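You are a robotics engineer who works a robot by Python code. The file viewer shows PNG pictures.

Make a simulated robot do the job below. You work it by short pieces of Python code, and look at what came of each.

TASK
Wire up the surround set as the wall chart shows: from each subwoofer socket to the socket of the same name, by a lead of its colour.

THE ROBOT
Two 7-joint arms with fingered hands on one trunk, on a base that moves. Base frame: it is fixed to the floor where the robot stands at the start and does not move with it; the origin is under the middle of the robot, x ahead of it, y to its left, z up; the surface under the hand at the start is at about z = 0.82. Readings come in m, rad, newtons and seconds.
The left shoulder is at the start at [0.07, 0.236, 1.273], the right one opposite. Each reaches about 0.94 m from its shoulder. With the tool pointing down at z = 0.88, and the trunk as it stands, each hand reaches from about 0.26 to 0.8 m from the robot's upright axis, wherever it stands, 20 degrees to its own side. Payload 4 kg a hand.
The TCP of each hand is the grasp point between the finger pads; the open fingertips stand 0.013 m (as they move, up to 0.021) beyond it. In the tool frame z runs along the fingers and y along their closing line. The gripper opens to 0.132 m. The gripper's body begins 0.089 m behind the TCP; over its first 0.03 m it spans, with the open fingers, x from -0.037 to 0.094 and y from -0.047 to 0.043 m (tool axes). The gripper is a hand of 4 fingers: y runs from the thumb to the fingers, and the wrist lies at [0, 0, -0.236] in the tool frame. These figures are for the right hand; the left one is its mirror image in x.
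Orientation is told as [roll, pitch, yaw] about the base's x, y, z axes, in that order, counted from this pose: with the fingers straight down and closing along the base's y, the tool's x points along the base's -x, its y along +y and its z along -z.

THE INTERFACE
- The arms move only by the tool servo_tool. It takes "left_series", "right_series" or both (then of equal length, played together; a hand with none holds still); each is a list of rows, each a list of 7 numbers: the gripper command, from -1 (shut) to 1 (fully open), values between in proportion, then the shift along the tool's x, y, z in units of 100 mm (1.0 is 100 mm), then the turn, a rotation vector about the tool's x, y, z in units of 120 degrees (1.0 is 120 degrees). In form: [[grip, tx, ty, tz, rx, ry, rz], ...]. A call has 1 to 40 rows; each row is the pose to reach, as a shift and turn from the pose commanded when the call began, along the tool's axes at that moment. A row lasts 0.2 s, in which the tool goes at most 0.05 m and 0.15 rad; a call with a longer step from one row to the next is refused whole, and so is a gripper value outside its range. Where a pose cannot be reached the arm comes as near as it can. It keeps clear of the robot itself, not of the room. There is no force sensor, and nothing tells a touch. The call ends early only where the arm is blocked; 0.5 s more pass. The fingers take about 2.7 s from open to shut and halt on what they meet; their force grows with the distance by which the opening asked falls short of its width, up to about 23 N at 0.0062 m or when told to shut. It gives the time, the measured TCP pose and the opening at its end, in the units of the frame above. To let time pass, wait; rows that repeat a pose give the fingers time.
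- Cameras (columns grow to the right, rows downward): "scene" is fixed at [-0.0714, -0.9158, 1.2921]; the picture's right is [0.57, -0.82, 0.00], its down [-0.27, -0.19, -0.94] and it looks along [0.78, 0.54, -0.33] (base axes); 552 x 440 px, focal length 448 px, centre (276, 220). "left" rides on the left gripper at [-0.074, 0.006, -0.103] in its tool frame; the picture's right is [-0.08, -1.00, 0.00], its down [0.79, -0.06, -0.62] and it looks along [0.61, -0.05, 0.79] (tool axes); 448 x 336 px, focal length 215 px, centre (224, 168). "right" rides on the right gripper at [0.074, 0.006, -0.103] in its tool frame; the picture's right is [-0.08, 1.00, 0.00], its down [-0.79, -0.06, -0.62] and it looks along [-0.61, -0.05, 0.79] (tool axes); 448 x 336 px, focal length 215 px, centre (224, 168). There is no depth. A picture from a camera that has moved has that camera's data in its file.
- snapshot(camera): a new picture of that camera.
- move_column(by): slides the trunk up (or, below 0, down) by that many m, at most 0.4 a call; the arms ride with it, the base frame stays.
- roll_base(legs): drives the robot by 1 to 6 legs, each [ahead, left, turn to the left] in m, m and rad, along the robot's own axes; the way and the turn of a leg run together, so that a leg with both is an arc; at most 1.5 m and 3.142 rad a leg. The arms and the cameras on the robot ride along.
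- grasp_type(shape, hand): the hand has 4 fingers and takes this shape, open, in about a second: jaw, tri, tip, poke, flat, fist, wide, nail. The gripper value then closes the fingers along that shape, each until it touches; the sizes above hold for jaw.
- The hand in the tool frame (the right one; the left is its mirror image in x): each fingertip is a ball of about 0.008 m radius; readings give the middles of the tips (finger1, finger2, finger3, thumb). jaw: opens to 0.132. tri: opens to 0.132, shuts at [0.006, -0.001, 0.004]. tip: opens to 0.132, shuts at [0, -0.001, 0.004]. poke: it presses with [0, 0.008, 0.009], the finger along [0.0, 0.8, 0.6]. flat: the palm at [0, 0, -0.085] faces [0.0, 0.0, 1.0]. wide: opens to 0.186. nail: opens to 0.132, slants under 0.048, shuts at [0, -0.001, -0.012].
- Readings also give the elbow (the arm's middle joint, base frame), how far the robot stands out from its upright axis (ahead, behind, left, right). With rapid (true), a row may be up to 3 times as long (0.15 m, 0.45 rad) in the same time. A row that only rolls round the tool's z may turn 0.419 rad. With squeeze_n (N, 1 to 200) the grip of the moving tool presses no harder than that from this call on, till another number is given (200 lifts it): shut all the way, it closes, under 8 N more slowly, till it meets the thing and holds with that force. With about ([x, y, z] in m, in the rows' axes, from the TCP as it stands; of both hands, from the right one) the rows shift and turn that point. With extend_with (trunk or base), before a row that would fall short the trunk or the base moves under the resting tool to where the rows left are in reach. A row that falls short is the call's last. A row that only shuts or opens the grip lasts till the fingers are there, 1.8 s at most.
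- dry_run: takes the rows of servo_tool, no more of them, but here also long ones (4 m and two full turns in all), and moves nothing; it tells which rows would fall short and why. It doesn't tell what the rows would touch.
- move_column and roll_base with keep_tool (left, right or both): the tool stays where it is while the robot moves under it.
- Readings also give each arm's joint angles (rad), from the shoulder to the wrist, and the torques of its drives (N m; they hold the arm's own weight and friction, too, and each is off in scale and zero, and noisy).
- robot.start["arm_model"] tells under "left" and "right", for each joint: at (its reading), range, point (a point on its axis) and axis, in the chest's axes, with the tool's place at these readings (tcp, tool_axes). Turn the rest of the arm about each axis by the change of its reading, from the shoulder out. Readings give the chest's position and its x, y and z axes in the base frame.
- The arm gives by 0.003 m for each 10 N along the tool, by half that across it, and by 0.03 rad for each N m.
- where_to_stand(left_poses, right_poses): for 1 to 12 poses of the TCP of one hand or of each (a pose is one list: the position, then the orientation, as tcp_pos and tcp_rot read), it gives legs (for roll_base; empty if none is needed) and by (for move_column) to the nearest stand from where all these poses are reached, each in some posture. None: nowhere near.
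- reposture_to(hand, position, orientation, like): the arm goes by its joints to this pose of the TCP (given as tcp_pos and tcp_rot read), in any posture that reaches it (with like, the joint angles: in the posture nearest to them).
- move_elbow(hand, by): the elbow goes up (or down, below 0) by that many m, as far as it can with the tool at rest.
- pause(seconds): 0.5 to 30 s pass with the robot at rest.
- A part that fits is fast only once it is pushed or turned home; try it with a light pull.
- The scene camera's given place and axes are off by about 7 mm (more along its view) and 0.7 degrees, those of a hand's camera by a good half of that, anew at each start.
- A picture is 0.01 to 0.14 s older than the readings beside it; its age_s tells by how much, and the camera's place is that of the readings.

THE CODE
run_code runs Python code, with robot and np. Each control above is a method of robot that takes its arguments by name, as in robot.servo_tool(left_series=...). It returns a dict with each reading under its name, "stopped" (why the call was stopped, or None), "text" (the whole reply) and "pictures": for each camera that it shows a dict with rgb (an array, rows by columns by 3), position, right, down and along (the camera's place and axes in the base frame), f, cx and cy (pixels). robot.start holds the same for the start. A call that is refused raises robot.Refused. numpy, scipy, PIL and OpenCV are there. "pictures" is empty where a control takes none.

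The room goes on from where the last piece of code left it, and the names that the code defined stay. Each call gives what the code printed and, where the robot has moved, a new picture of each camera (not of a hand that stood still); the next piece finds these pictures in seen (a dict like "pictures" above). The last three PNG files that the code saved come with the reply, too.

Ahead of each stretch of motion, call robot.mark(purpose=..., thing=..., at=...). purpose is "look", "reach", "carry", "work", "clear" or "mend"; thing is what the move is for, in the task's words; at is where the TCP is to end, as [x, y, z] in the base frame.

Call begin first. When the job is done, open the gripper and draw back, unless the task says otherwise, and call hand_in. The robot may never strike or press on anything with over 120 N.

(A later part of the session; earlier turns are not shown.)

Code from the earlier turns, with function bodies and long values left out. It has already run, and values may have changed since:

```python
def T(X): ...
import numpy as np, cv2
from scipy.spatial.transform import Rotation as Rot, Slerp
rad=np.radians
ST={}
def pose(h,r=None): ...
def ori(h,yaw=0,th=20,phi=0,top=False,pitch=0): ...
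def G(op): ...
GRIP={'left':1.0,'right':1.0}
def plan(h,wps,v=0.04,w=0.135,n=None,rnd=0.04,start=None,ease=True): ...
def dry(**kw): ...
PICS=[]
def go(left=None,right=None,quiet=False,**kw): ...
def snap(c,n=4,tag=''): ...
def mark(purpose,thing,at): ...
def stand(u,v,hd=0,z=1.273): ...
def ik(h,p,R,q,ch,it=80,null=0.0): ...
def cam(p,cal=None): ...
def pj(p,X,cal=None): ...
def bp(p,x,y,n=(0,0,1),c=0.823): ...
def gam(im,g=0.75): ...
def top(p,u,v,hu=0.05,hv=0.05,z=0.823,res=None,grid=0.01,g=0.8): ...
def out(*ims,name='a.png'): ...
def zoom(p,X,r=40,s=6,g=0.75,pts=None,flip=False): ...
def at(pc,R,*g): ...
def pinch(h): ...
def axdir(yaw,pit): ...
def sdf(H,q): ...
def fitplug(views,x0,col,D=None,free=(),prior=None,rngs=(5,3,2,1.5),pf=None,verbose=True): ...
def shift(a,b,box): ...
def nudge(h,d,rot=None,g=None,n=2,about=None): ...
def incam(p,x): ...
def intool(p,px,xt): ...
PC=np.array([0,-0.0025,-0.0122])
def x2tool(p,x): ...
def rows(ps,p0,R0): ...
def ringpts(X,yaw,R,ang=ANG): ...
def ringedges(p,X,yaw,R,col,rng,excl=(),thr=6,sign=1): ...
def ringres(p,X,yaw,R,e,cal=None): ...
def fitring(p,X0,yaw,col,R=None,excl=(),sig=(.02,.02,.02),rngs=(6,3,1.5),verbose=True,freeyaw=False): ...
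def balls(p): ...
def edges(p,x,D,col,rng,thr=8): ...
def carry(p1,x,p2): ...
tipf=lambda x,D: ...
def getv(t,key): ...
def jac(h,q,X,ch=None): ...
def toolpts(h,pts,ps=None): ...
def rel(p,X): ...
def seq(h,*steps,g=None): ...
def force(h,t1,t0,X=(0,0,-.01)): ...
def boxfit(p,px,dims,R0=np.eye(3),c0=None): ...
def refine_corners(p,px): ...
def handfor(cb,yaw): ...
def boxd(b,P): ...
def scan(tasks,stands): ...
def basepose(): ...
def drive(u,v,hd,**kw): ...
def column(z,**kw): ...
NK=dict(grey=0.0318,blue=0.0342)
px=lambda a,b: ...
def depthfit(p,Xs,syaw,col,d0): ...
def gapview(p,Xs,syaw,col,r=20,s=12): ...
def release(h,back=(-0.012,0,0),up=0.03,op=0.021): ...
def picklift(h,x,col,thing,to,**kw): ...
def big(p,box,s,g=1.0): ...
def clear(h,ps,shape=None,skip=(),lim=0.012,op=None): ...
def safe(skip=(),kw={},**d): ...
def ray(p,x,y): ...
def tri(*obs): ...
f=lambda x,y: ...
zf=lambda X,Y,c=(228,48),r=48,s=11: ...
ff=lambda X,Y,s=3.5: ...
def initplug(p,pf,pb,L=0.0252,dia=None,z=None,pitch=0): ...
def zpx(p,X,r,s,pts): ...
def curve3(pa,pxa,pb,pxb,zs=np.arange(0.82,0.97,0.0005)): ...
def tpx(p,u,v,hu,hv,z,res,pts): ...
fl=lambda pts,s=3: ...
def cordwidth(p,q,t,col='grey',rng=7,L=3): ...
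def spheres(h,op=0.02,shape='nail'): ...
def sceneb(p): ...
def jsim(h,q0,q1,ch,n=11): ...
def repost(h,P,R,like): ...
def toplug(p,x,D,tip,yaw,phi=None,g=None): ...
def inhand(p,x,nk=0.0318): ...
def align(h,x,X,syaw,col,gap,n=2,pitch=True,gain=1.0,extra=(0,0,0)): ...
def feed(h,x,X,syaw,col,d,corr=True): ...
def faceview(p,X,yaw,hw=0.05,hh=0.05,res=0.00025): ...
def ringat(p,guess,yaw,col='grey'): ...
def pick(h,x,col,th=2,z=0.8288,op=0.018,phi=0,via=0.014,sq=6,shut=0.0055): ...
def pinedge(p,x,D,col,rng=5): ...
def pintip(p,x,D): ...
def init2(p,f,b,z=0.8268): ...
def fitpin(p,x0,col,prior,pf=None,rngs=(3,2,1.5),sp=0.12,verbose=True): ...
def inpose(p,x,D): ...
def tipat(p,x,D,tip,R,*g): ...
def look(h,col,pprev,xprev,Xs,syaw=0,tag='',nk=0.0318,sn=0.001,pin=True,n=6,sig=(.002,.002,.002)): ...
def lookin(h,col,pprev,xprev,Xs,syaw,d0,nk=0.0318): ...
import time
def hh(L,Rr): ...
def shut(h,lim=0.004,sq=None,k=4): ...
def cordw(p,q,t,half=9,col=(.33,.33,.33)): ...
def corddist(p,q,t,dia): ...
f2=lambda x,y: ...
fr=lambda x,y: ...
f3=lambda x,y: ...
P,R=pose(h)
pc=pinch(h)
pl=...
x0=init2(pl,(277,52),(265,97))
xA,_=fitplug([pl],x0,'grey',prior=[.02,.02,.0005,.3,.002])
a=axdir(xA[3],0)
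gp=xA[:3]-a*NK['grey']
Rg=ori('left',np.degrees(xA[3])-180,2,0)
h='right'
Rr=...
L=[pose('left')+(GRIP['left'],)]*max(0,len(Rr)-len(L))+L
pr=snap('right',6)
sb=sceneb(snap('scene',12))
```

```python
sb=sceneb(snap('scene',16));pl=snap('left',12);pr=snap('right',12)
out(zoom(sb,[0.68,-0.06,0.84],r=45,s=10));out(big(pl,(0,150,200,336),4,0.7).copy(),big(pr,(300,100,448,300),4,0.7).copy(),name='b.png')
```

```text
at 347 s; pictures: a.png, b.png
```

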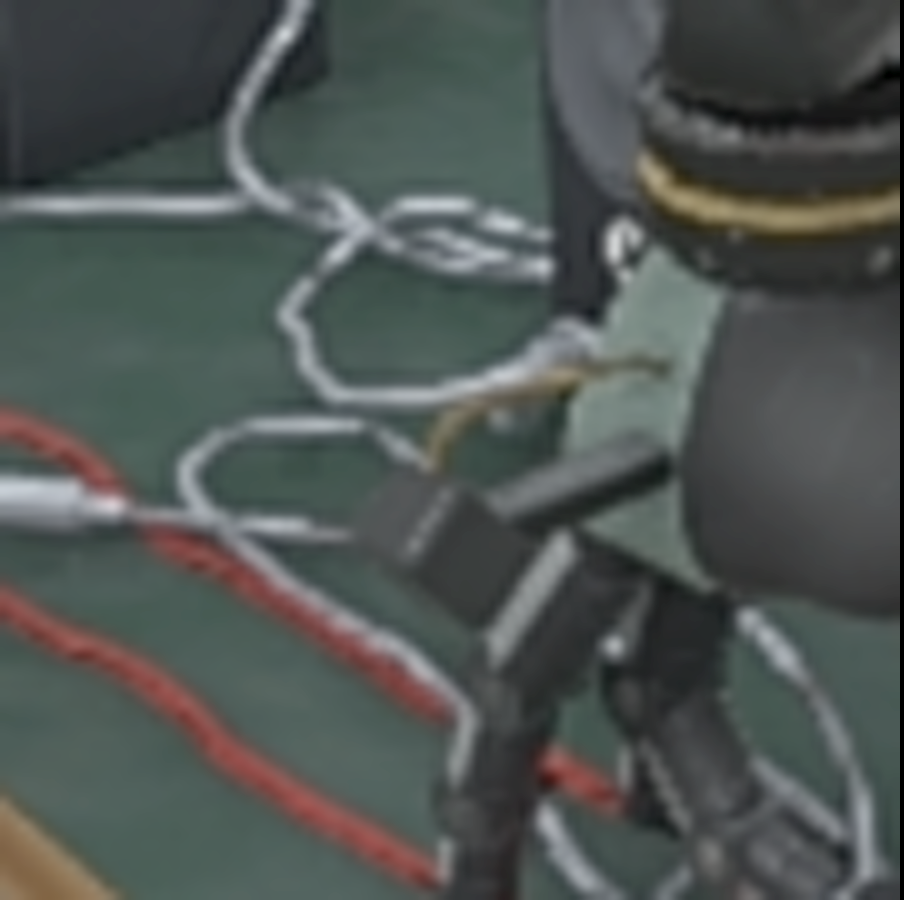

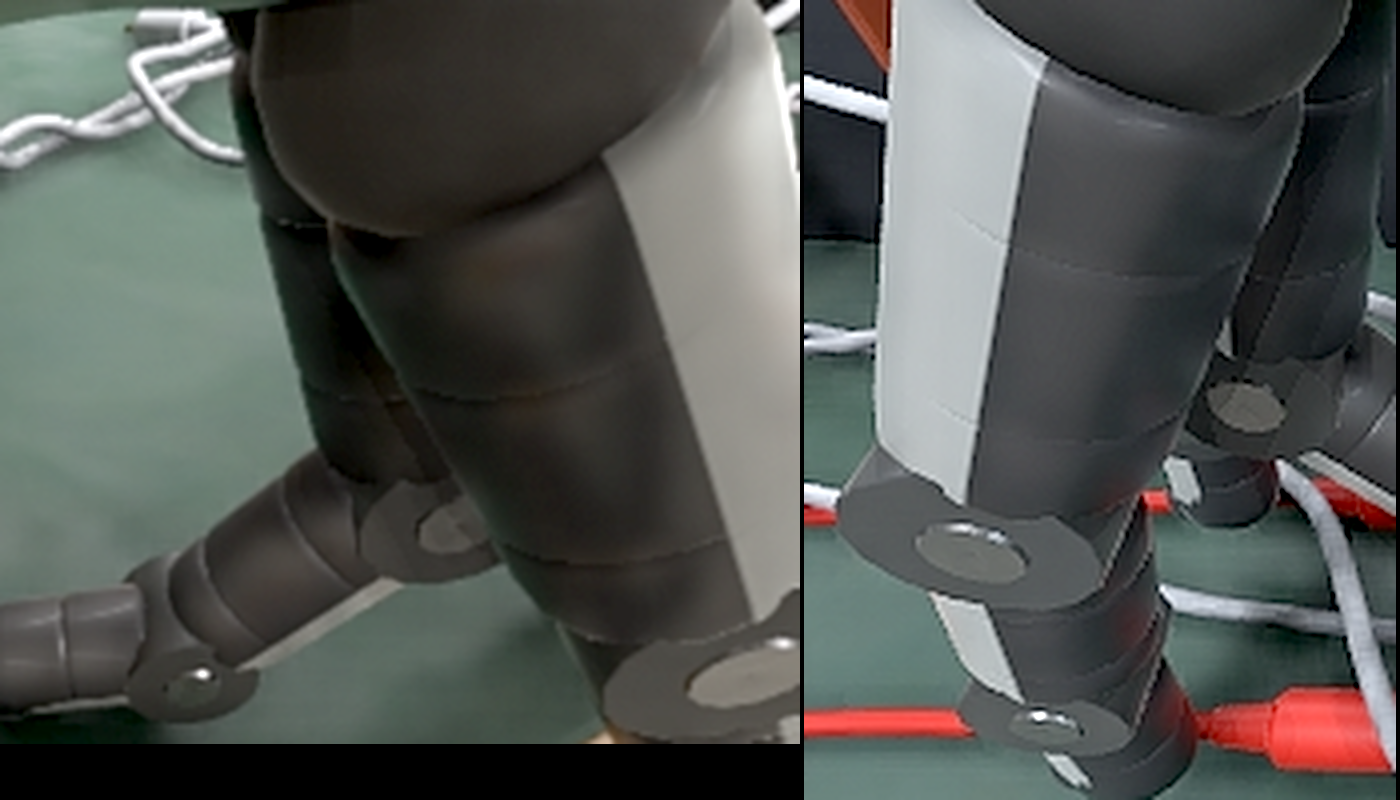

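```python
h='right'
Rr=plan(h,[at((0.625,-0.22,1.0),ori(h,12,2,0)),at((0.615,-0.185,1.128),ori(h,14,2,0))],v=0.024,rnd=0.06)
L=[pose('left')+(-1.0,)]*len(Rr)
mark('mend','loose grey lead (for speaker FR), its plug lifted off the plug of speaker C',Rr[-1][0])
clear('right',Rr);print(dry(right=Rr)[:30])
go(left=L,right=Rr,squeeze_n=6)
pr=snap('right',2);sb=sceneb(snap('scene',3));pl=snap('left',2)
out(big(pr,(100,20,360,220),3.5,0.8).copy(),big(pl,(150,60,310,240),3,0.8).copy());out(zoom(sb,[0.66,-0.08,0.87],r=55,s=8),name='b.png');print(ST['left_opening'])
```

```text
right 14 rows; near: 
every row is in reach
right fi
t 351.2 rows 14 err mm [-0.5  1.2  1.8] deg [-0.71  0.38 -0.03]
left tcp [0.5937 0.2557 0.8199] z [ 0.023 -0.034 -0.999] y [-0.537 -0.844  0.016] open 0.0 q [ 1.8   0.79 -2.2   2.47 -1.12 -0.29  1.31] elbow [0.68 0.5  1.25]
t 351.2 rows 14 err mm [-2.2 -0.1  0.4] deg [ 0.31  0.19 -0.25]
right tcp [ 0.6126 -0.1826  1.1162] z [ 0.031  0.014 -0.999] y [-0.238  0.971  0.006] open 0.0002 q [ 2.53  0.64 -2.17  1.96 -1.3   0.68  0.64] elbow [ 0.33 -0.32  1.44]
0.0
at 351 s; pictures: scene, right, left, a.png, b.png
```

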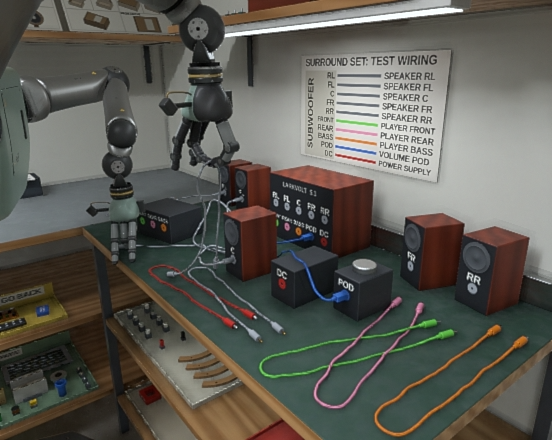

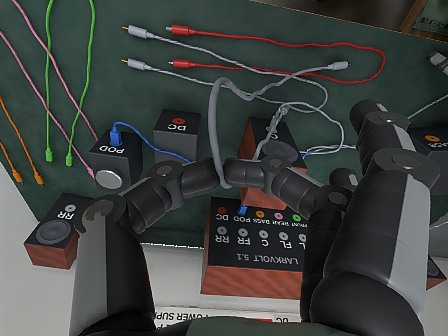

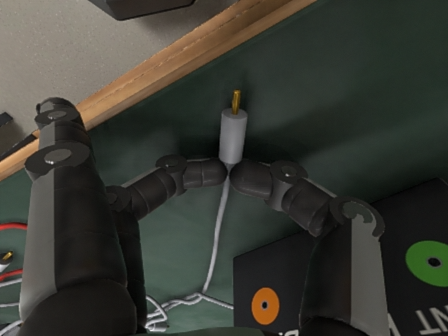

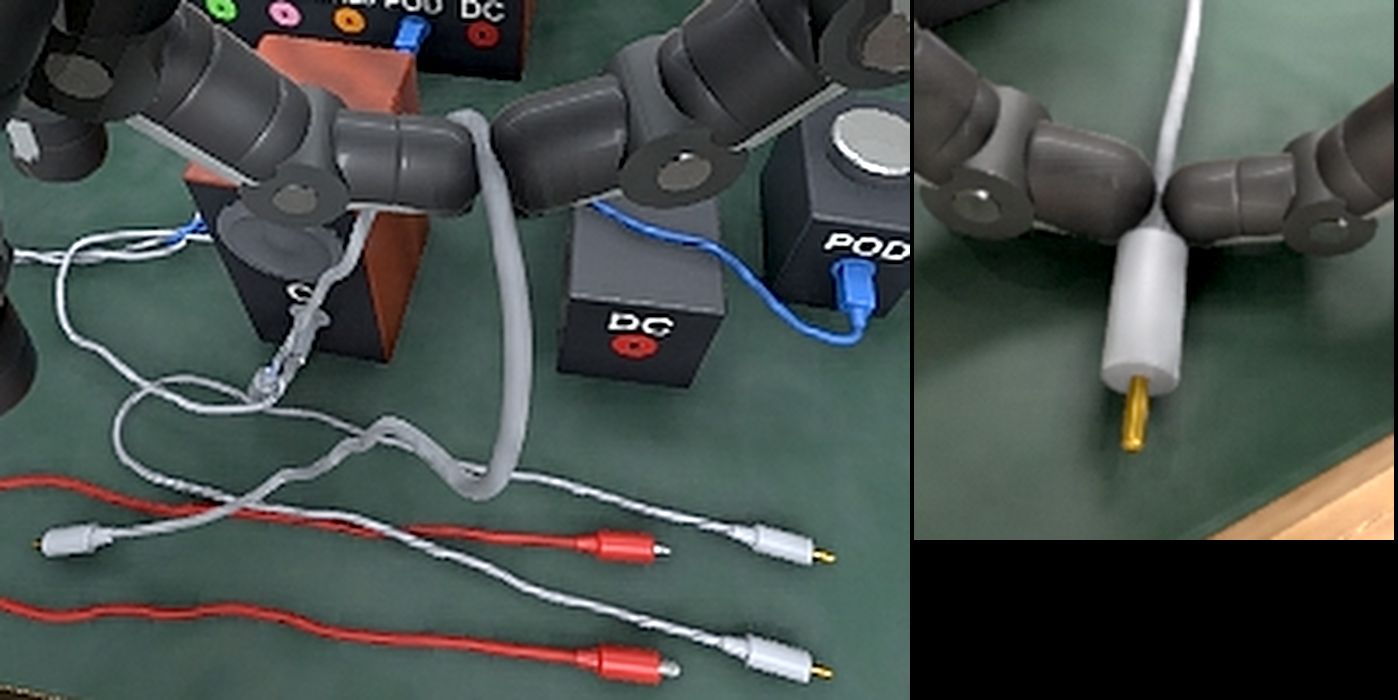

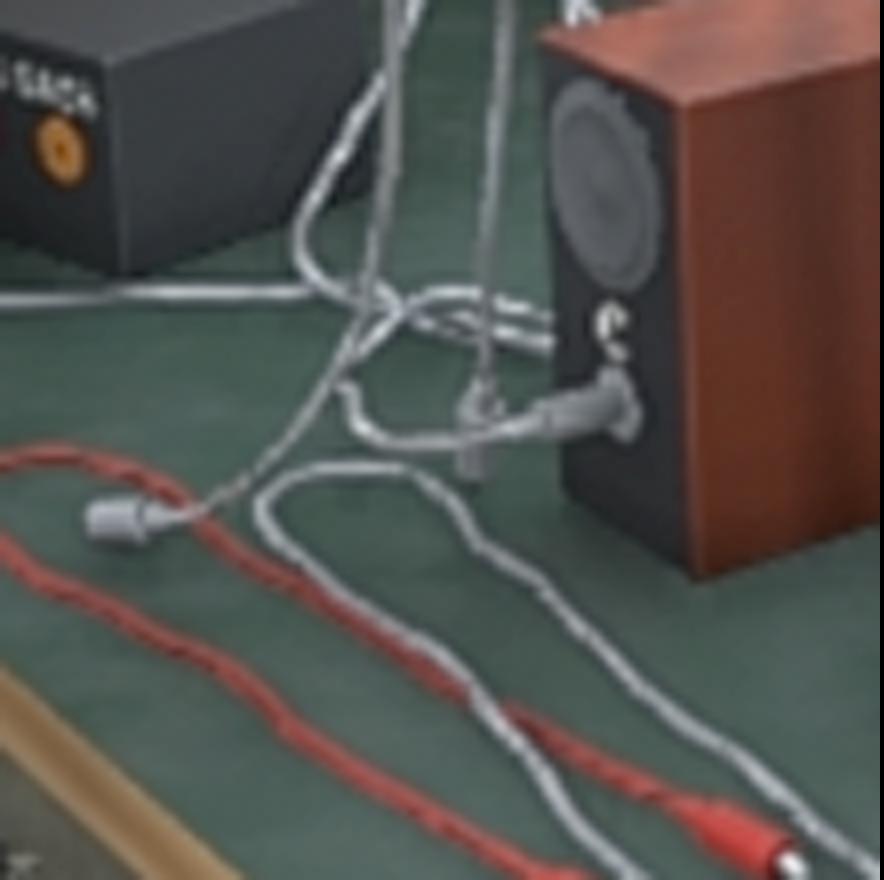

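```python
h='right'
Rr=plan(h,[at((0.603,-0.225,1.142),ori(h,14,2,0)),at((0.598,-0.245,1.135),ori(h,14,2,0))],v=0.011,rnd=0.02)
L=nudge('left',(0.002,-0.004,0.025),n=len(Rr))
safe(left=L,right=Rr)
time.sleep(.3);pr=snap('right',2);sb=sceneb(snap('scene',3));pl=snap('left',2)
out(big(pr,(100,20,400,220),3.2,0.8).copy(),big(pl,(150,60,310,240),3,0.8).copy());out(zoom(sb,[0.66,-0.08,0.87],r=55,s=8),name='b.png');print(ST['left_opening'])
```

```text
left 8 rows; near: bench-spare -9mm@0, bench-tip 6mm@0
right 8 rows; near: 
Traceback (most recent call last):
  File "code216", line 4, in <module>
    safe(left=L,right=Rr)
    ~~~~^^^^^^^^^^^^^^^^^
RuntimeError: NOT MOVED
at 351 s; pictures: scene
```

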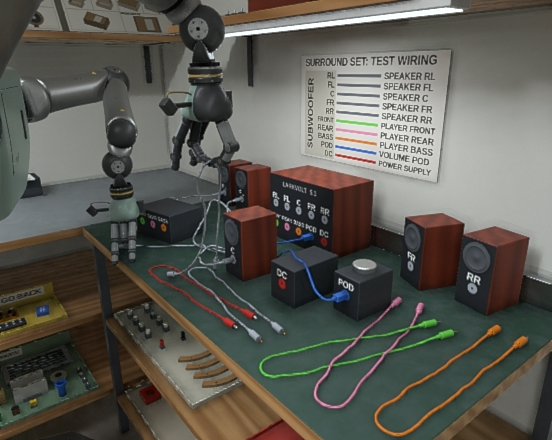

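```python
t=dry(left=L,right=Rr);print(t[:200])
if t.startswith('every row'):
    go(left=L,right=Rr)
    time.sleep(.3);pr=snap('right',2);sb=sceneb(snap('scene',3));pl=snap('left',2)
    out(big(pr,(100,20,400,220),3.2,0.8).copy(),big(pl,(150,60,310,240),3,0.8).copy());out(zoom(sb,[0.66,-0.08,0.87],r=55,s=8),name='b.png');print(ST['left_opening'])
```

```text
every row is in reach
left fingertips at the last pose, as now bent (base frame): [[0.563, 0.027, 0.843], [0.638, 0.061, 0.853], [0.587, -0.013, 0.849], [0.652, 0.073, 0.855]]
right fingertips at the 
t 353.4 rows 8 err mm [ 0.7  0.9 -0.5] deg [ 0.7  -0.17  0.08]
left tcp [0.5964 0.2525 0.8444] z [ 0.027 -0.022 -0.999] y [-0.535 -0.845  0.004] open 0.0 q [ 1.86  0.78 -2.15  2.49 -1.17 -0.21  1.37] elbow [0.68 0.5  1.27]
t 353.4 rows 8 err mm [-0.3  0.3 -0.1] deg [-0.03 -0.13  0.25]
right tcp [ 0.5975 -0.2422  1.1227] z [ 0.036  0.008 -0.999] y [-0.246  0.969 -0.001] open 0.0002 q [ 2.6   0.73 -2.28  1.92 -1.36  0.67  0.44] elbow [ 0.3  -0.34  1.44]
0.0
at 354 s; pictures: scene, right, left, a.png, b.png
```

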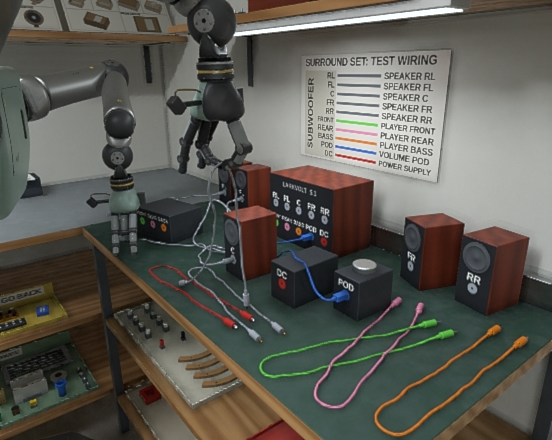

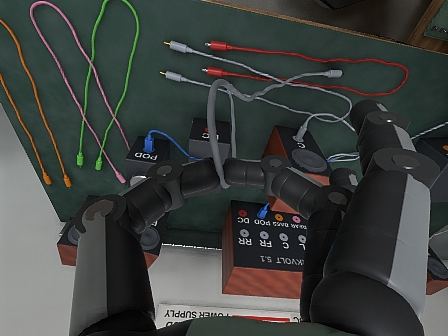

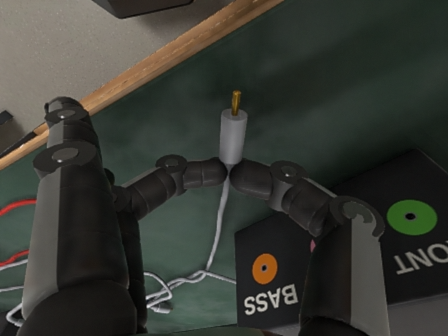

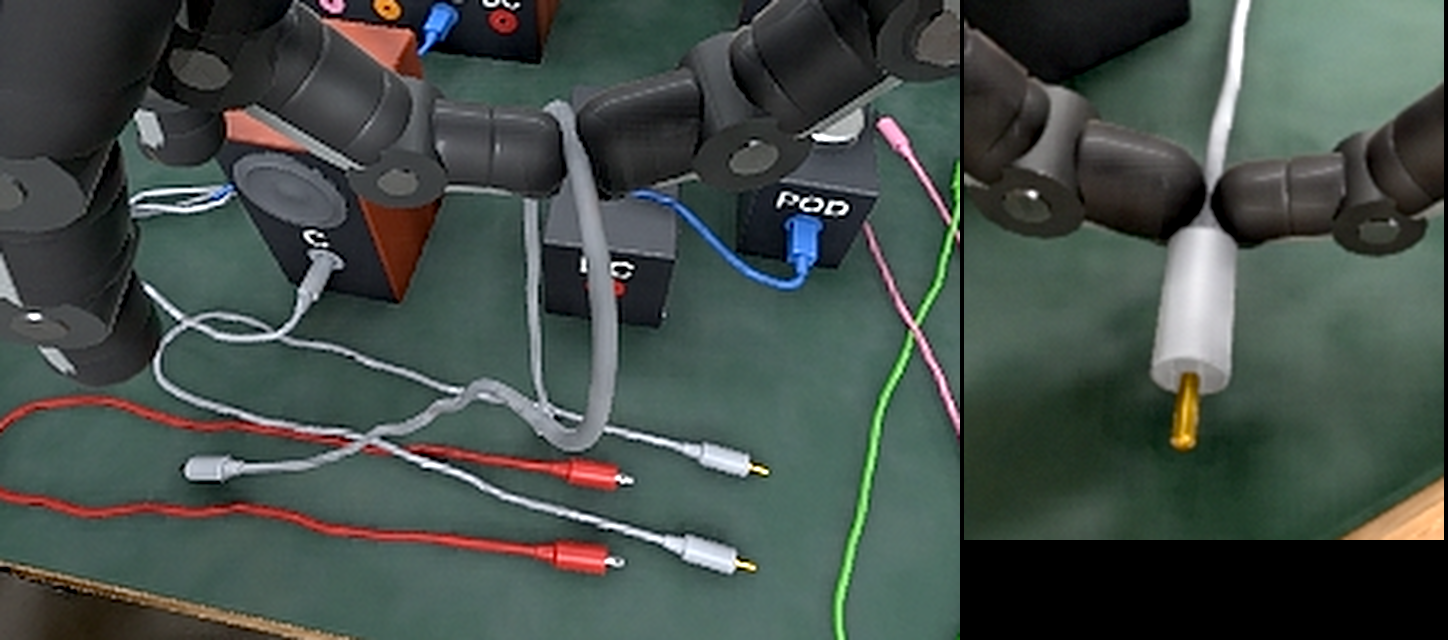

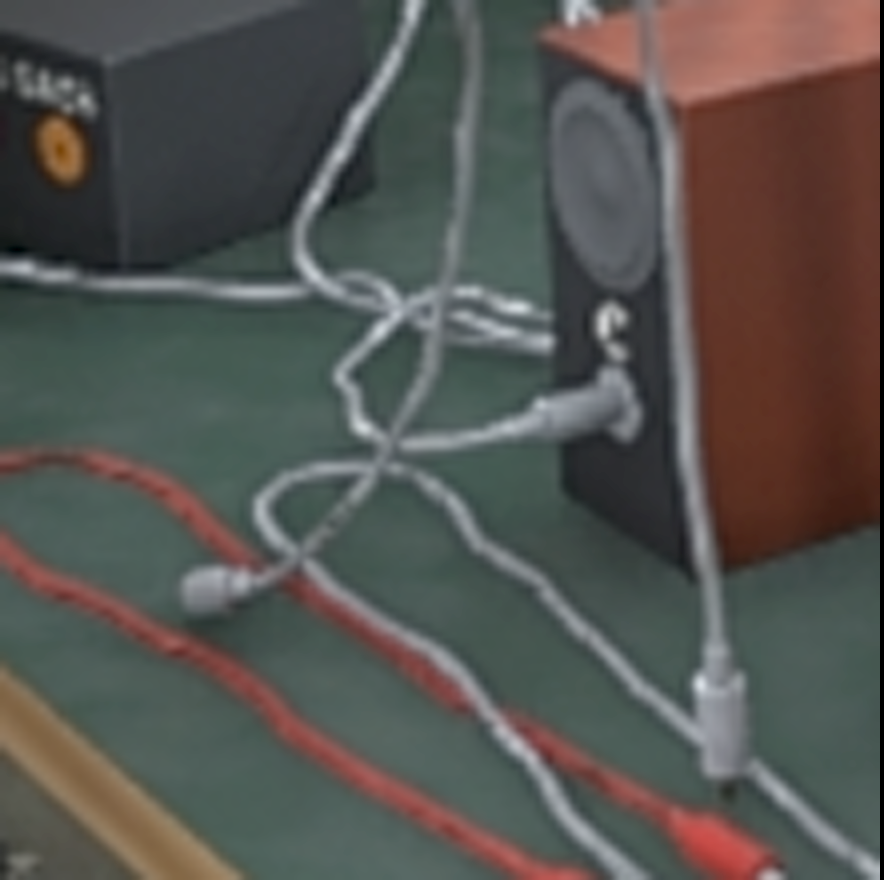

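```python
h='right'
Rr=plan(h,[at((0.622,-0.105,1.137),ori(h,12,2,0)),at((0.627,-0.175,1.095),ori(h,10,2,0)),at((0.622,-0.33,0.856),ori(h,10,2,0))],v=0.026,rnd=0.02)
h='left'
L=plan(h,[at((0.622,0.16,0.866),ori(h,0,2,3)),at((0.657,0.085,0.855),ori(h,32,2,6)),at((0.66,0.08,0.8375),ori(h,34,2,6))],v=0.018,w=0.1,rnd=0.03)
L=[pose('left')+(-1.0,)]*max(0,len(Rr)-len(L))+L
if hh(L,Rr)>0.06:
    mark('carry','loose grey lead (for speaker FR) to the front strip; free plug of speaker C lead aside',Rr[-1][0])
    safe(left=L,right=Rr)
    time.sleep(.4);pr=snap('right',4);sb=sceneb(snap('scene',8));pl=snap('left',4)
    out(big(pr,(0,0,448,336),1.8,0.8).copy(),big(pl,(0,0,448,336),1.8,0.8).copy());out(top(sb,0.68,-0.14,0.16,0.32,z=0.823,res=0.0006,grid=0.04),name='b.png')
```

```text
hands apart 0.184 at row 17 (spare-spare)
left 22 rows; near: bench-spare 0mm@21, bench-tip 8mm@21
right 22 rows; near: bench-spare 10mm@21
t 359.3 rows 22 err mm [ 0.  -3.1  0.1] deg [-0.11 -0.16 -0.39]
left tcp [0.6625 0.074  0.8257] z [ 0.09  -0.07  -0.994] y [ 0.55  -0.828  0.108] open 0.0 q [ 1.7   0.34 -1.98  2.   -1.16 -0.14  2.53] elbow [0.71 0.35 1.25]
t 359.3 rows 22 err mm [ 1.5 -1.3  0.5] deg [-0.24 -0.28  0.11]
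right tcp [ 0.6235 -0.3288  0.8443] z [ 0.039  0.002 -0.999] y [-0.176  0.984 -0.005] open 0.0002 q [ 1.87  0.91 -2.19  1.73 -1.13  0.11  0.3 ] elbow [ 0.35 -0.4   1.27]
at 359 s; pictures: scene, right, left, a.png, b.png
```

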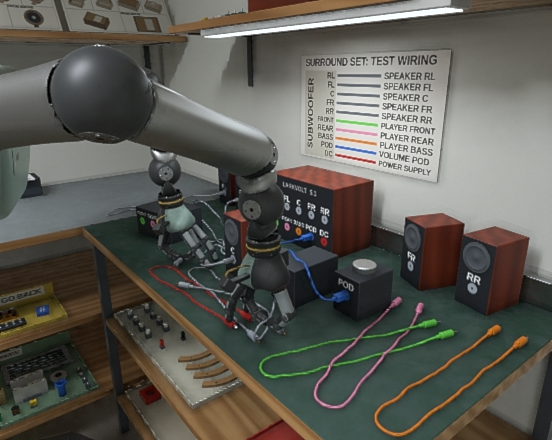

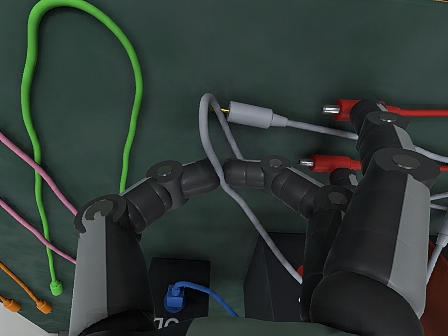

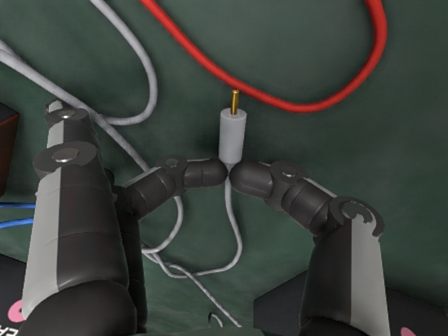

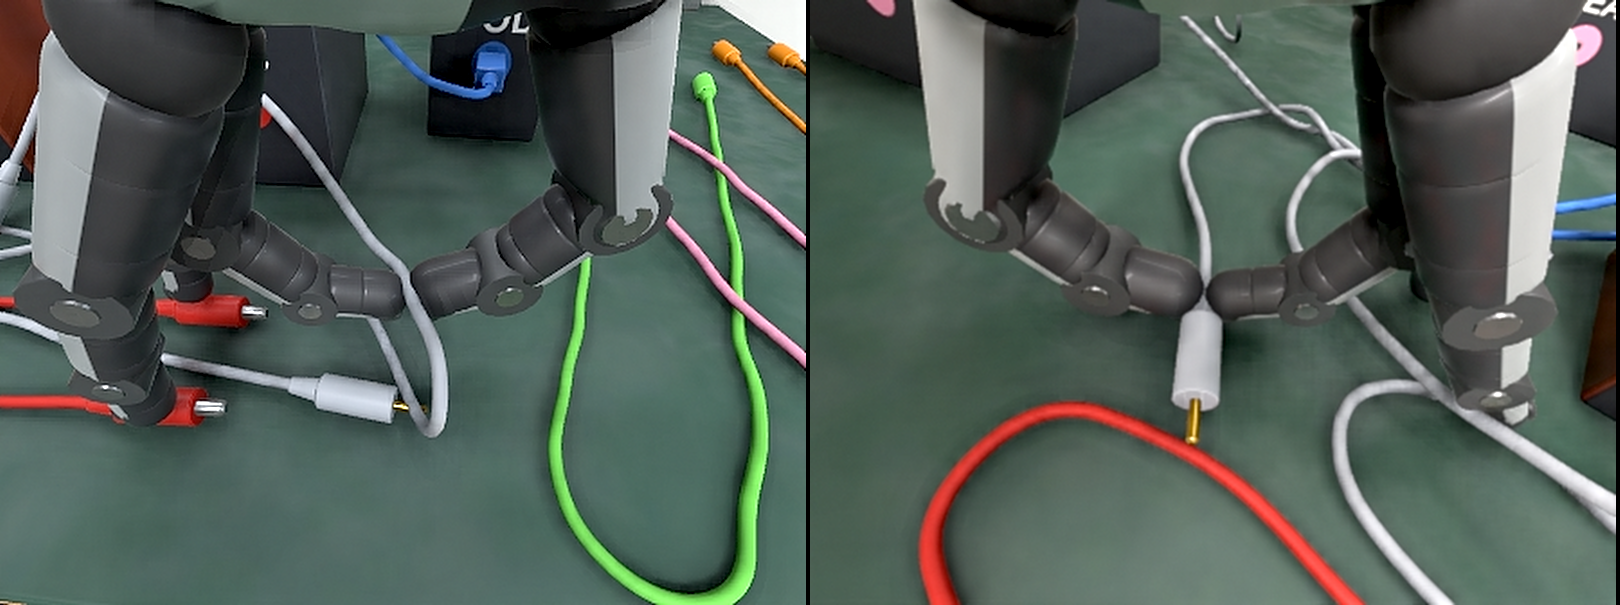

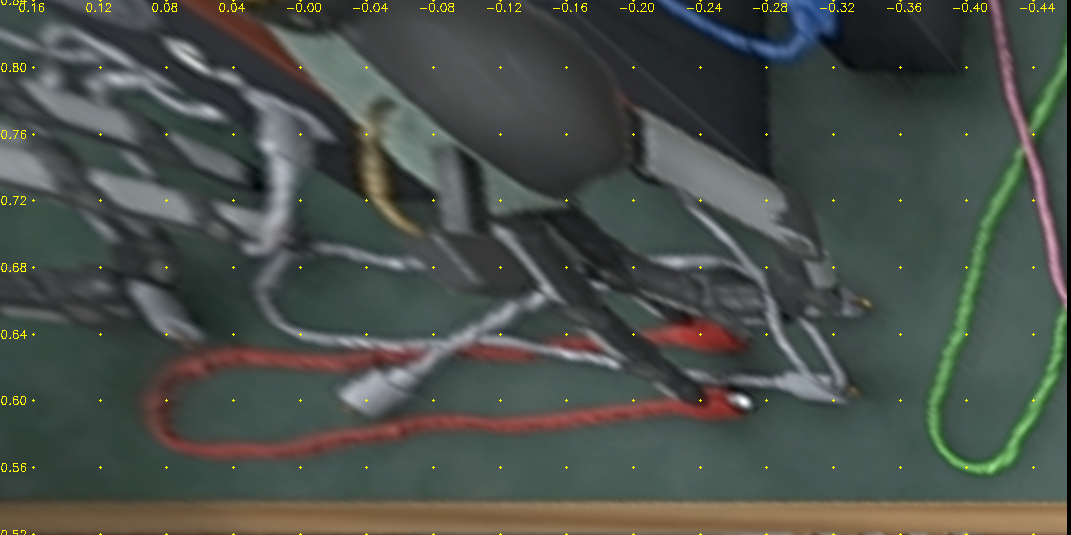

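```python
def tk(nm,h,pc,yaw,phi=0,th=2):
    R=ori(h,yaw,th,phi);return (nm,h,np.array(pc)-R@PC,R)
tasks=[tk('oL-l','left',(0.936,-0.561,0.829),2),tk('oR-l','left',(0.932,-0.631,0.829),2),tk('oL-r','right',(0.936,-0.561,0.829),2),tk('oR-r','right',(0.932,-0.631,0.829),2),
 tk('pL-l','left',(0.87,-0.43,0.829),18),tk('pR-l','left',(0.902,-0.457,0.829),18),tk('pR-r','right',(0.902,-0.457,0.829),18),tk('gL-l','left',(0.862,-0.492,0.829),-8),tk('gR-r','right',(0.854,-0.533,0.829),-8)]
scan(tasks,[(0.225,-0.35,hd,z) for z in(1.21,1.10) for hd in(-35,-25,-15,-5,5)])
tasks=[tk('bass','right',(0.932,-0.028,0.865),0,15),tk('front','right',(0.932,0.073,0.865),0,12),tk('pB','left',(0.65,0.244,0.86),10,12),tk('pF','left',(0.632,0.324,0.86),10,12),tk('pFpre','left',(0.60,0.32,0.88),10,12),tk('stopB','right',(0.82,0.27,0.85),10,0),tk('stopF','right',(0.80,0.35,0.85),10,0),tk('wait','left',(0.55,0.33,1.0),10,0)]
scan(tasks,[(u,v,hd,z) for z in(1.21,) for u,v in((0.222,0.16),(0.2,0.1),(0.2,0.0)) for hd in(-15,0,12)])
```

```text
oL-l   oR-l   oL-r   oR-r   pL-l   pR-l   pR-r   gL-l   gR-r
 0.23 -0.35  -35  1.21      0.22  -0.21  -1.18  -1.00   0.21   0.21  -1.37   0.23  -0.76
 0.23 -0.35  -25  1.21     -0.22  -0.62  -0.63  -0.94   0.23   0.21  -0.69   0.24  -0.15
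 0.23 -0.35  -15  1.21     -0.61  -0.74  -0.45  -0.40   0.21   0.25  -0.17   0.21   0.22
 0.23 -0.35   -5  1.21     -0.81  -1.24  -0.02   0.02   0.10  -0.16   0.24  -0.10   0.24
 0.23 -0.35    5  1.21     -1.43  -1.85   0.20   0.20  -0.37  -0.65   0.23  -0.70   0.24
 0.23 -0.35  -35  1.10      0.14  -0.19  -1.09  -0.87   0.15   0.15  -1.32   0.19  -0.69
 0.23 -0.35  -25  1.10     -0.19  -0.63  -0.55  -0.53   0.19   0.18  -0.62   0.21  -0.08
 0.23 -0.35  -15  1.10     -0.63  -0.66  -0.36  -0.33   0.20   0.19  -0.10   0.21   0.21
 0.23 -0.35   -5  1.10     -0.73  -1.16   0.03   0.07   0.15  -0.10   0.22  -0.04   0.22
 0.23 -0.35    5  1.10     -1.34  -1.79   0.15   0.14  -0.31  -0.58   0.20  -0.64   0.20
                           bass  front     pB     pF  pFpre  stopB  stopF   wait
 0.22  0.16  -15  1.21     -0.45  -0.69   0.18   0.09  -0.09  -0.79  -1.42  -0.82
 0.22  0.16    0  1.21     -0.02  -0.23   0.33   0.28   0.15   0.03  -0.52  -0.29
 0.22  0.16   12  1.21      0.09   0.09   0.37   0.34   0.32   0.25   0.18   0.14
 0.20  0.10  -15  1.21     -0.74  -1.11   0.22   0.18   0.04  -1.37  -1.77  -0.43
 0.20  0.10    0  1.21     -0.33  -0.48   0.32   0.28   0.22  -0.56  -1.01   0.01
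 0.20  0.10   12  1.21      0.07  -0.15   0.36   0.33   0.31   0.14  -0.49   0.19
 0.20  0.00  -15  1.21     -1.19  -1.63   0.23   0.28   0.15  -2.00  -2.27  -0.68
 0.20  0.00    0  1.21     -0.50  -0.77   0.27   0.23   0.18  -1.20  -1.75   0.02
 0.20  0.00   12  1.21     -0.23  -0.43   0.32   0.29   0.26  -0.41  -0.91   0.12
at 359 s; pictures: none, as the robot has not moved
```

```python
def sees(p,X):
    o,M=cam(p);q=pj(p,X);return ((np.array(X)-o)@M[:,2]>0.05) and 0<q[0]<p['rgb'].shape[1] and 0<q[1]<p['rgb'].shape[0]
for X in [(0.3,-0.85,0.82),(0.3,-0.85,1.1),(0.6,-0.85,0.82),(0.9,-0.75,0.82),(0.0,-0.8,0.82)]:
    print(X,[(p['id'],p['cam'][0],round(p['t'] or 0)) for p in PICS if sees(p,X)][:14])
ims=[robot.start['pictures'][c]['rgb'] for c in('left','right')]
out(*[cv2.resize(gam(i),None,fx=1.6,fy=1.6) for i in ims])
```

```text
(0.3, -0.85, 0.82) [(113, 'r', 170), (115, 'l', 170), (118, 'l', 178), (121, 'l', 181), (209, 'l', 302)]
(0.3, -0.85, 1.1) []
(0.6, -0.85, 0.82) [(45, 'r', 60), (62, 'r', 98), (95, 'l', 148), (98, 'l', 151), (102, 'l', 156), (113, 'r', 170), (115, 'l', 170), (118, 'l', 178), (121, 'l', 181)]
(0.9, -0.75, 0.82) [(1, 'r', 0), (4, 'r', 12), (7, 'r', 15), (24, 'r', 35), (28, 'r', 38), (38, 'l', 51), (45, 'r', 60), (62, 'r', 98), (79, 'r', 123), (95, 'l', 148), (98, 'l', 151), (102, 'l', 156), (106, 'l', 160), (113, 'r', 170)]
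(0.0, -0.8, 0.82) [(2, 'l', 0), (83, 'l', 138), (85, 'l', 138)]
at 359 s; pictures: a.png
```

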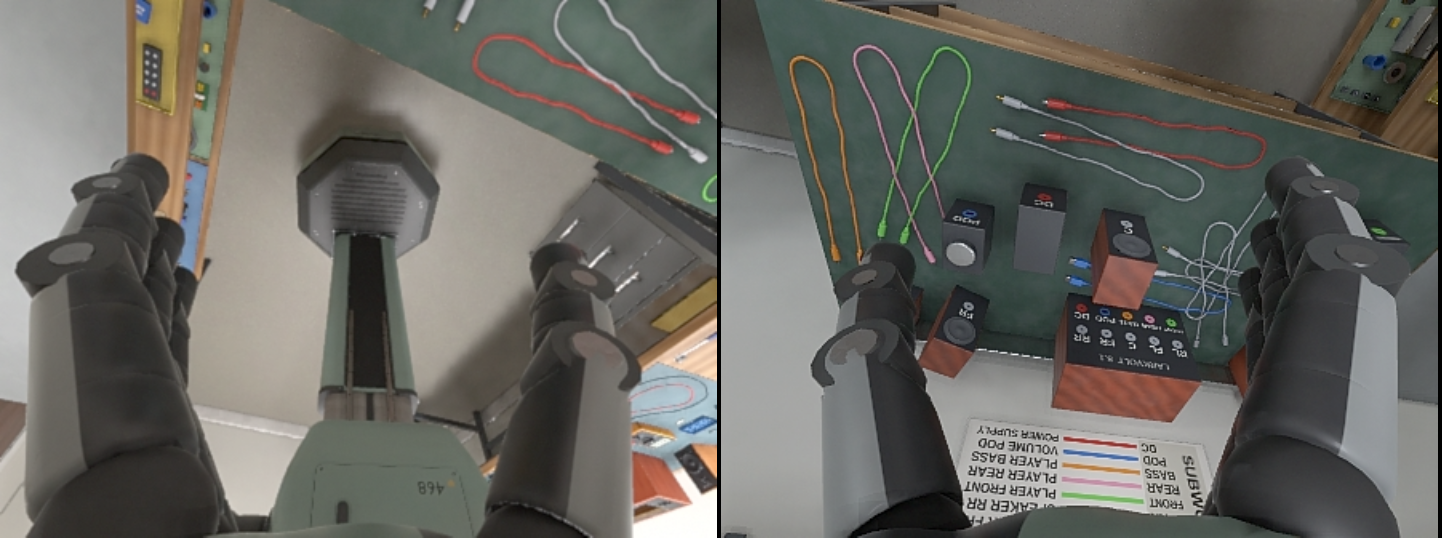

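```python
out(*[cv2.resize(gam(PICS[i]['rgb']),None,fx=1.7,fy=1.7)[::-1,::-1].copy() for i in (113,115)])
out(*[cv2.resize(gam(PICS[i]['rgb']),None,fx=1.7,fy=1.7)[::-1,::-1].copy() for i in (83,121)],name='b.png')
out(top(PICS[2],0.1,-0.85,0.6,0.45,z=0.82,res=0.002,grid=0.1),top(PICS[113],0.5,-0.85,0.6,0.45,z=0.82,res=0.002,grid=0.1),top(PICS[115],0.5,-0.85,0.6,0.45,z=0.82,res=0.002,grid=0.1),name='c.png')
```

```text
at 359 s; pictures: a.png, b.png, c.png
```

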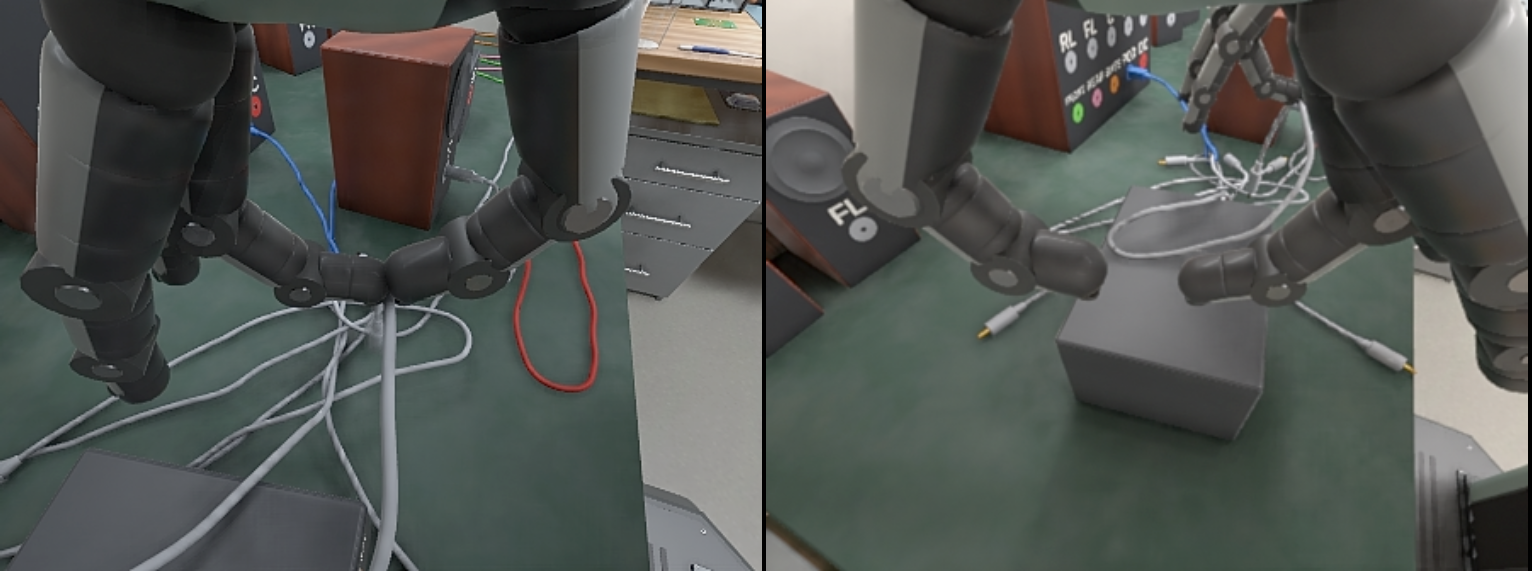

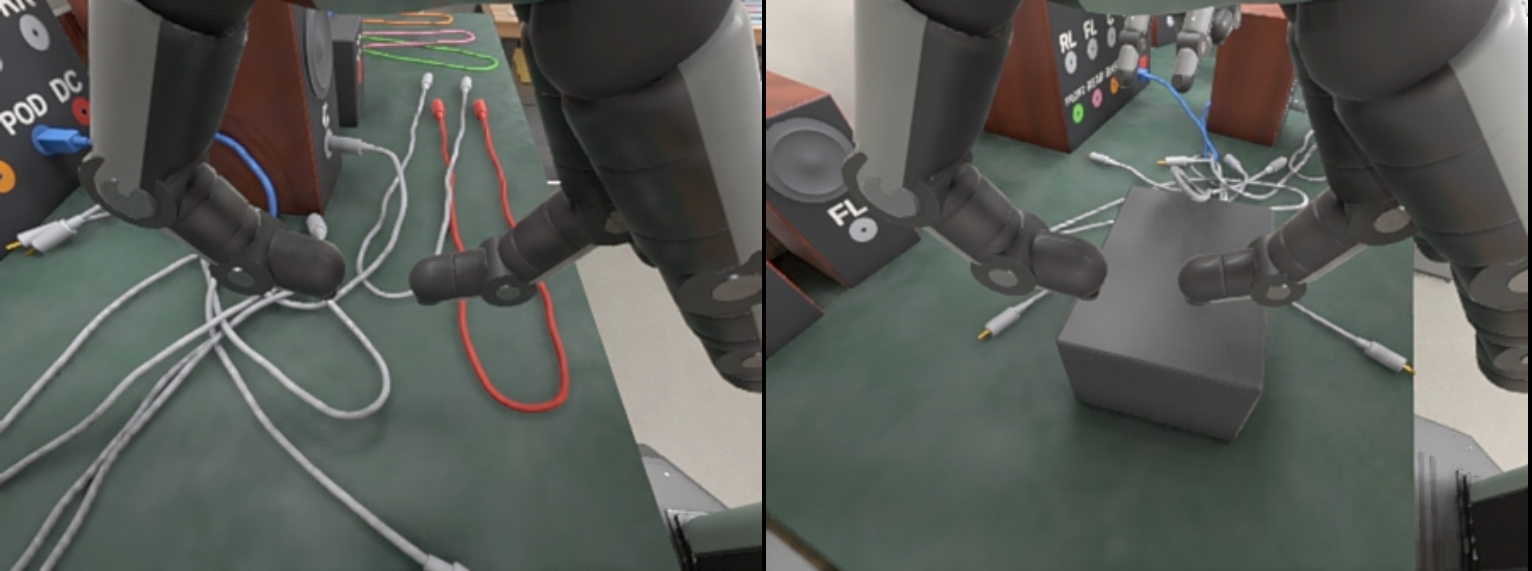

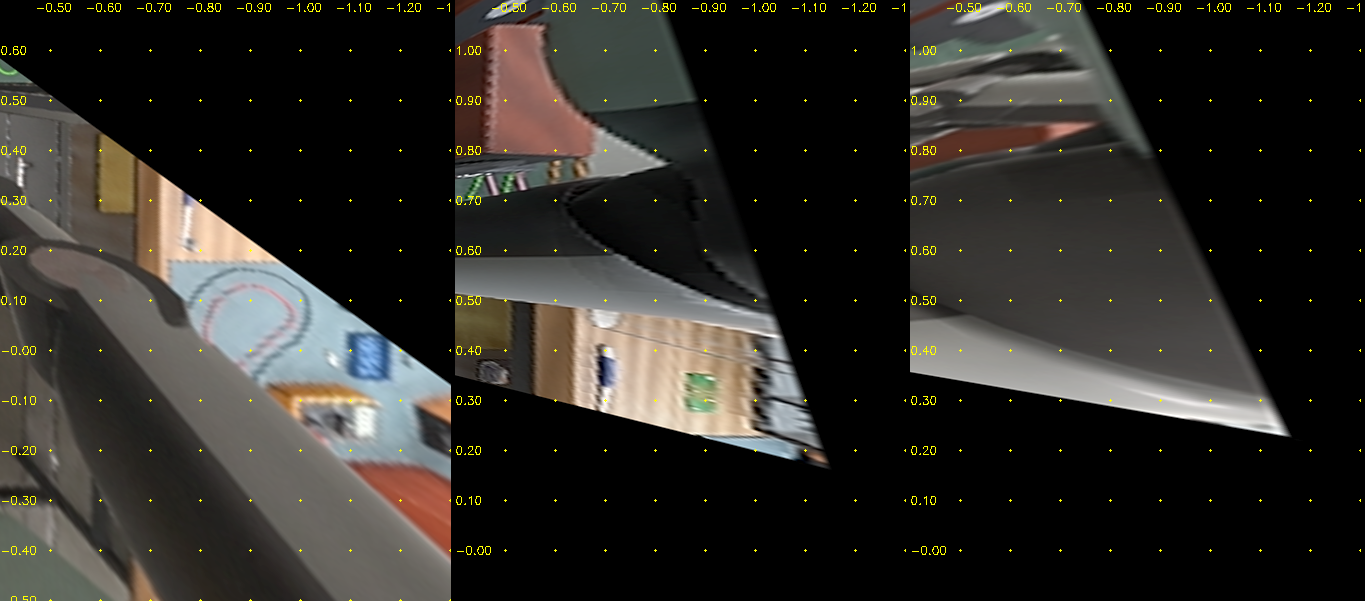

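```python
print('scene cam',T(np.array([-0.0714,-0.9158,1.2921])))
def rel2tab(s,x,y,z):
    return np.r_[np.array(s[:2])+Rot.from_euler('z',rad(s[2])).apply([x,y,0])[:2],z]
S1=(0.22,-0.345,-35,1.21)
for x,y,z in[(0.45,-0.12,1.08),(0.52,-0.10,1.05),(0.56,-0.10,1.02),(0.55,-0.05,1.02),(0.6,-0.12,1.0)]:
    p=rel2tab(S1,x,y,z);q,e,pts=ik('right',p,ori('right',-35,2,0),ST['right_joint angles'],stand(*S1),it=80,null=0.5);print(p.round(2),q.round(2),round(e,4),'elbow',pts[3].round(2))
scan([tk('oL-l','left',(0.936,-0.561,0.829),2),tk('pre','left',(0.915,-0.561,0.875),2)],[(0.22,-0.345,hd,1.21) for hd in(-29,-32,-35)])
scan([tk('oR-r','right',(0.932,-0.631,0.829),2),tk('pre','right',(0.91,-0.631,0.875),2)],[(0.22,-0.345,hd,1.21) for hd in(-3,0,3,6)])
```

```text
scene cam [ 0.1995 -0.8967  1.2921]
[ 0.52 -0.7   1.08] [ 2.38  0.5  -2.    2.03 -1.24  0.59  1.48] 0.0001 elbow [ 0.25 -0.82  1.43]
[ 0.59 -0.73  1.05] [ 2.25  0.36 -2.06  1.76 -1.22  0.55  1.35] 0.0001 elbow [ 0.3  -0.81  1.41]
[ 0.62 -0.75  1.02] [ 2.15  0.31 -2.08  1.61 -1.23  0.51  1.25] 0.0001 elbow [ 0.33 -0.81  1.39]
[ 0.64 -0.7   1.02] [ 2.15  0.21 -2.06  1.58 -1.2   0.53  1.34] 0.0001 elbow [ 0.36 -0.78  1.39]
[ 0.64 -0.79  1.  ] [ 2.07  0.29 -2.11  1.44 -1.24  0.5   1.11] 0.0001 elbow [ 0.35 -0.81  1.36]
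                           oL-l    pre
 0.22 -0.34  -29  1.21     -0.13   0.18
 0.22 -0.34  -32  1.21      0.03   0.19
 0.22 -0.34  -35  1.21      0.29   0.17
                           oR-r    pre
 0.22 -0.34   -3  1.21      0.07   0.18
 0.22 -0.34    0  1.21      0.29   0.18
 0.22 -0.34    3  1.21      0.20   0.18
 0.22 -0.34    6  1.21      0.20   0.18
at 359 s; pictures: none, as the robot has not moved
```

```python
S0=basepose()
h='left';P,R=pose(h);pc=pinch(h)
L=[(P,R,G(0.016))]+plan(h,[at(pc+[0.003,0.003,0.045],ori(h,32,2,4),G(0.018)),(rel2tab(S0,0.57,0.20,1.03),ori(h,S0[2]+35,2,0),G(0.018))],v=0.034,rnd=0.04)
L=[(p,R_,max(g,G(0.016))) for p,R_,g in L]
h='right';P,R=pose(h);pc=pinch(h)
Rr=[(P,R,G(0.03))]+plan(h,[at(pc+[0.0,0.008,0.05],R,G(0.03)),(rel2tab(S0,0.45,-0.13,1.08),ori(h,S0[2]+15,2,0),G(0.02))],v=0.034,rnd=0.04)
Rr=[(p,R_,G(0.03) if i<5 else G(0.02)) for i,(p,R_,g) in enumerate(Rr)]
hh(L,Rr);clear('left',L);clear('right',Rr);t=dry(left=L,right=Rr);print(t[:100])
if t.startswith('every'):
    mark('clear','loose grey lead and free plug of speaker C lead',Rr[-1][0])
    go(left=L[:1],right=Rr[:1],quiet=True);pr=snap('right',2);out(big(pr,(100,60,360,280),3,0.8).copy());print(ST['left_opening'],ST['right_opening'])
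```

```text
hands apart 0.164 at row 12 (cam-spare)
left 12 rows; near: bench-tip 7mm@0
right 13 rows; near: 
every row is in reach
left fingertips at the last pose, as now bent (base frame): [[0.82, -0.159, 1.
0.0156 0.0298
at 361 s; pictures: scene, right, left, a.png
```

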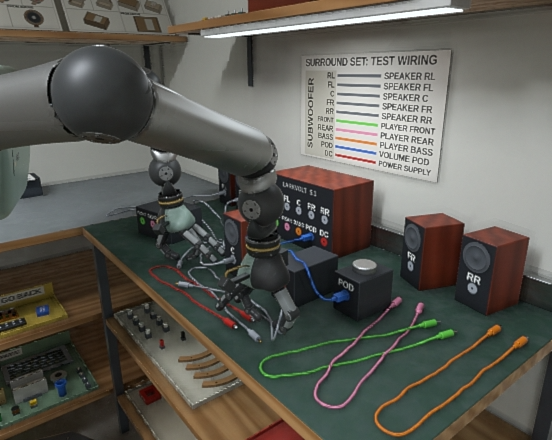

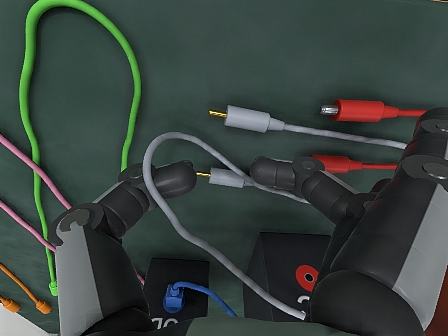

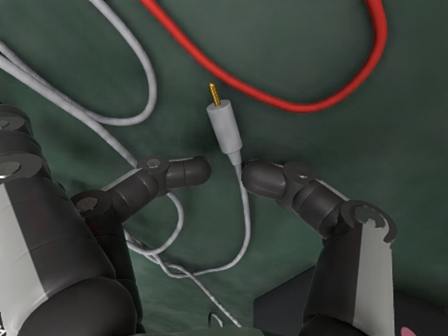

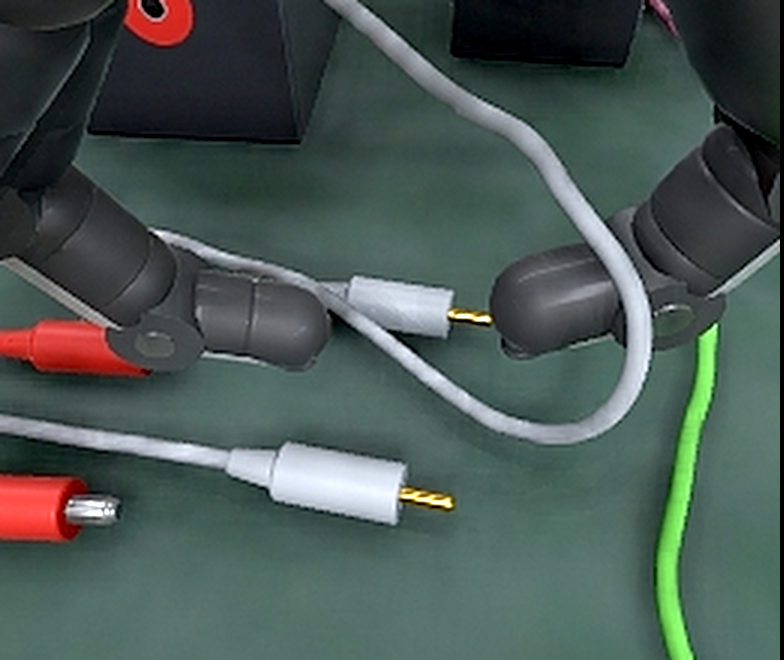

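```python
h='right'
ps=nudge(h,(0,-0.022,0.004),g=G(0.062),n=4)
clear(h,ps)
mark('clear','loose grey lead (for speaker FR)',ps[-1][0])
go(right=ps,quiet=True);time.sleep(.3);pr=snap('right',2);out(big(pr,(40,60,400,320),3,0.8).copy());print(ST['right_opening'])
```

```text
right 4 rows; near: 
0.0621
at 362 s; pictures: scene, right, a.png
```

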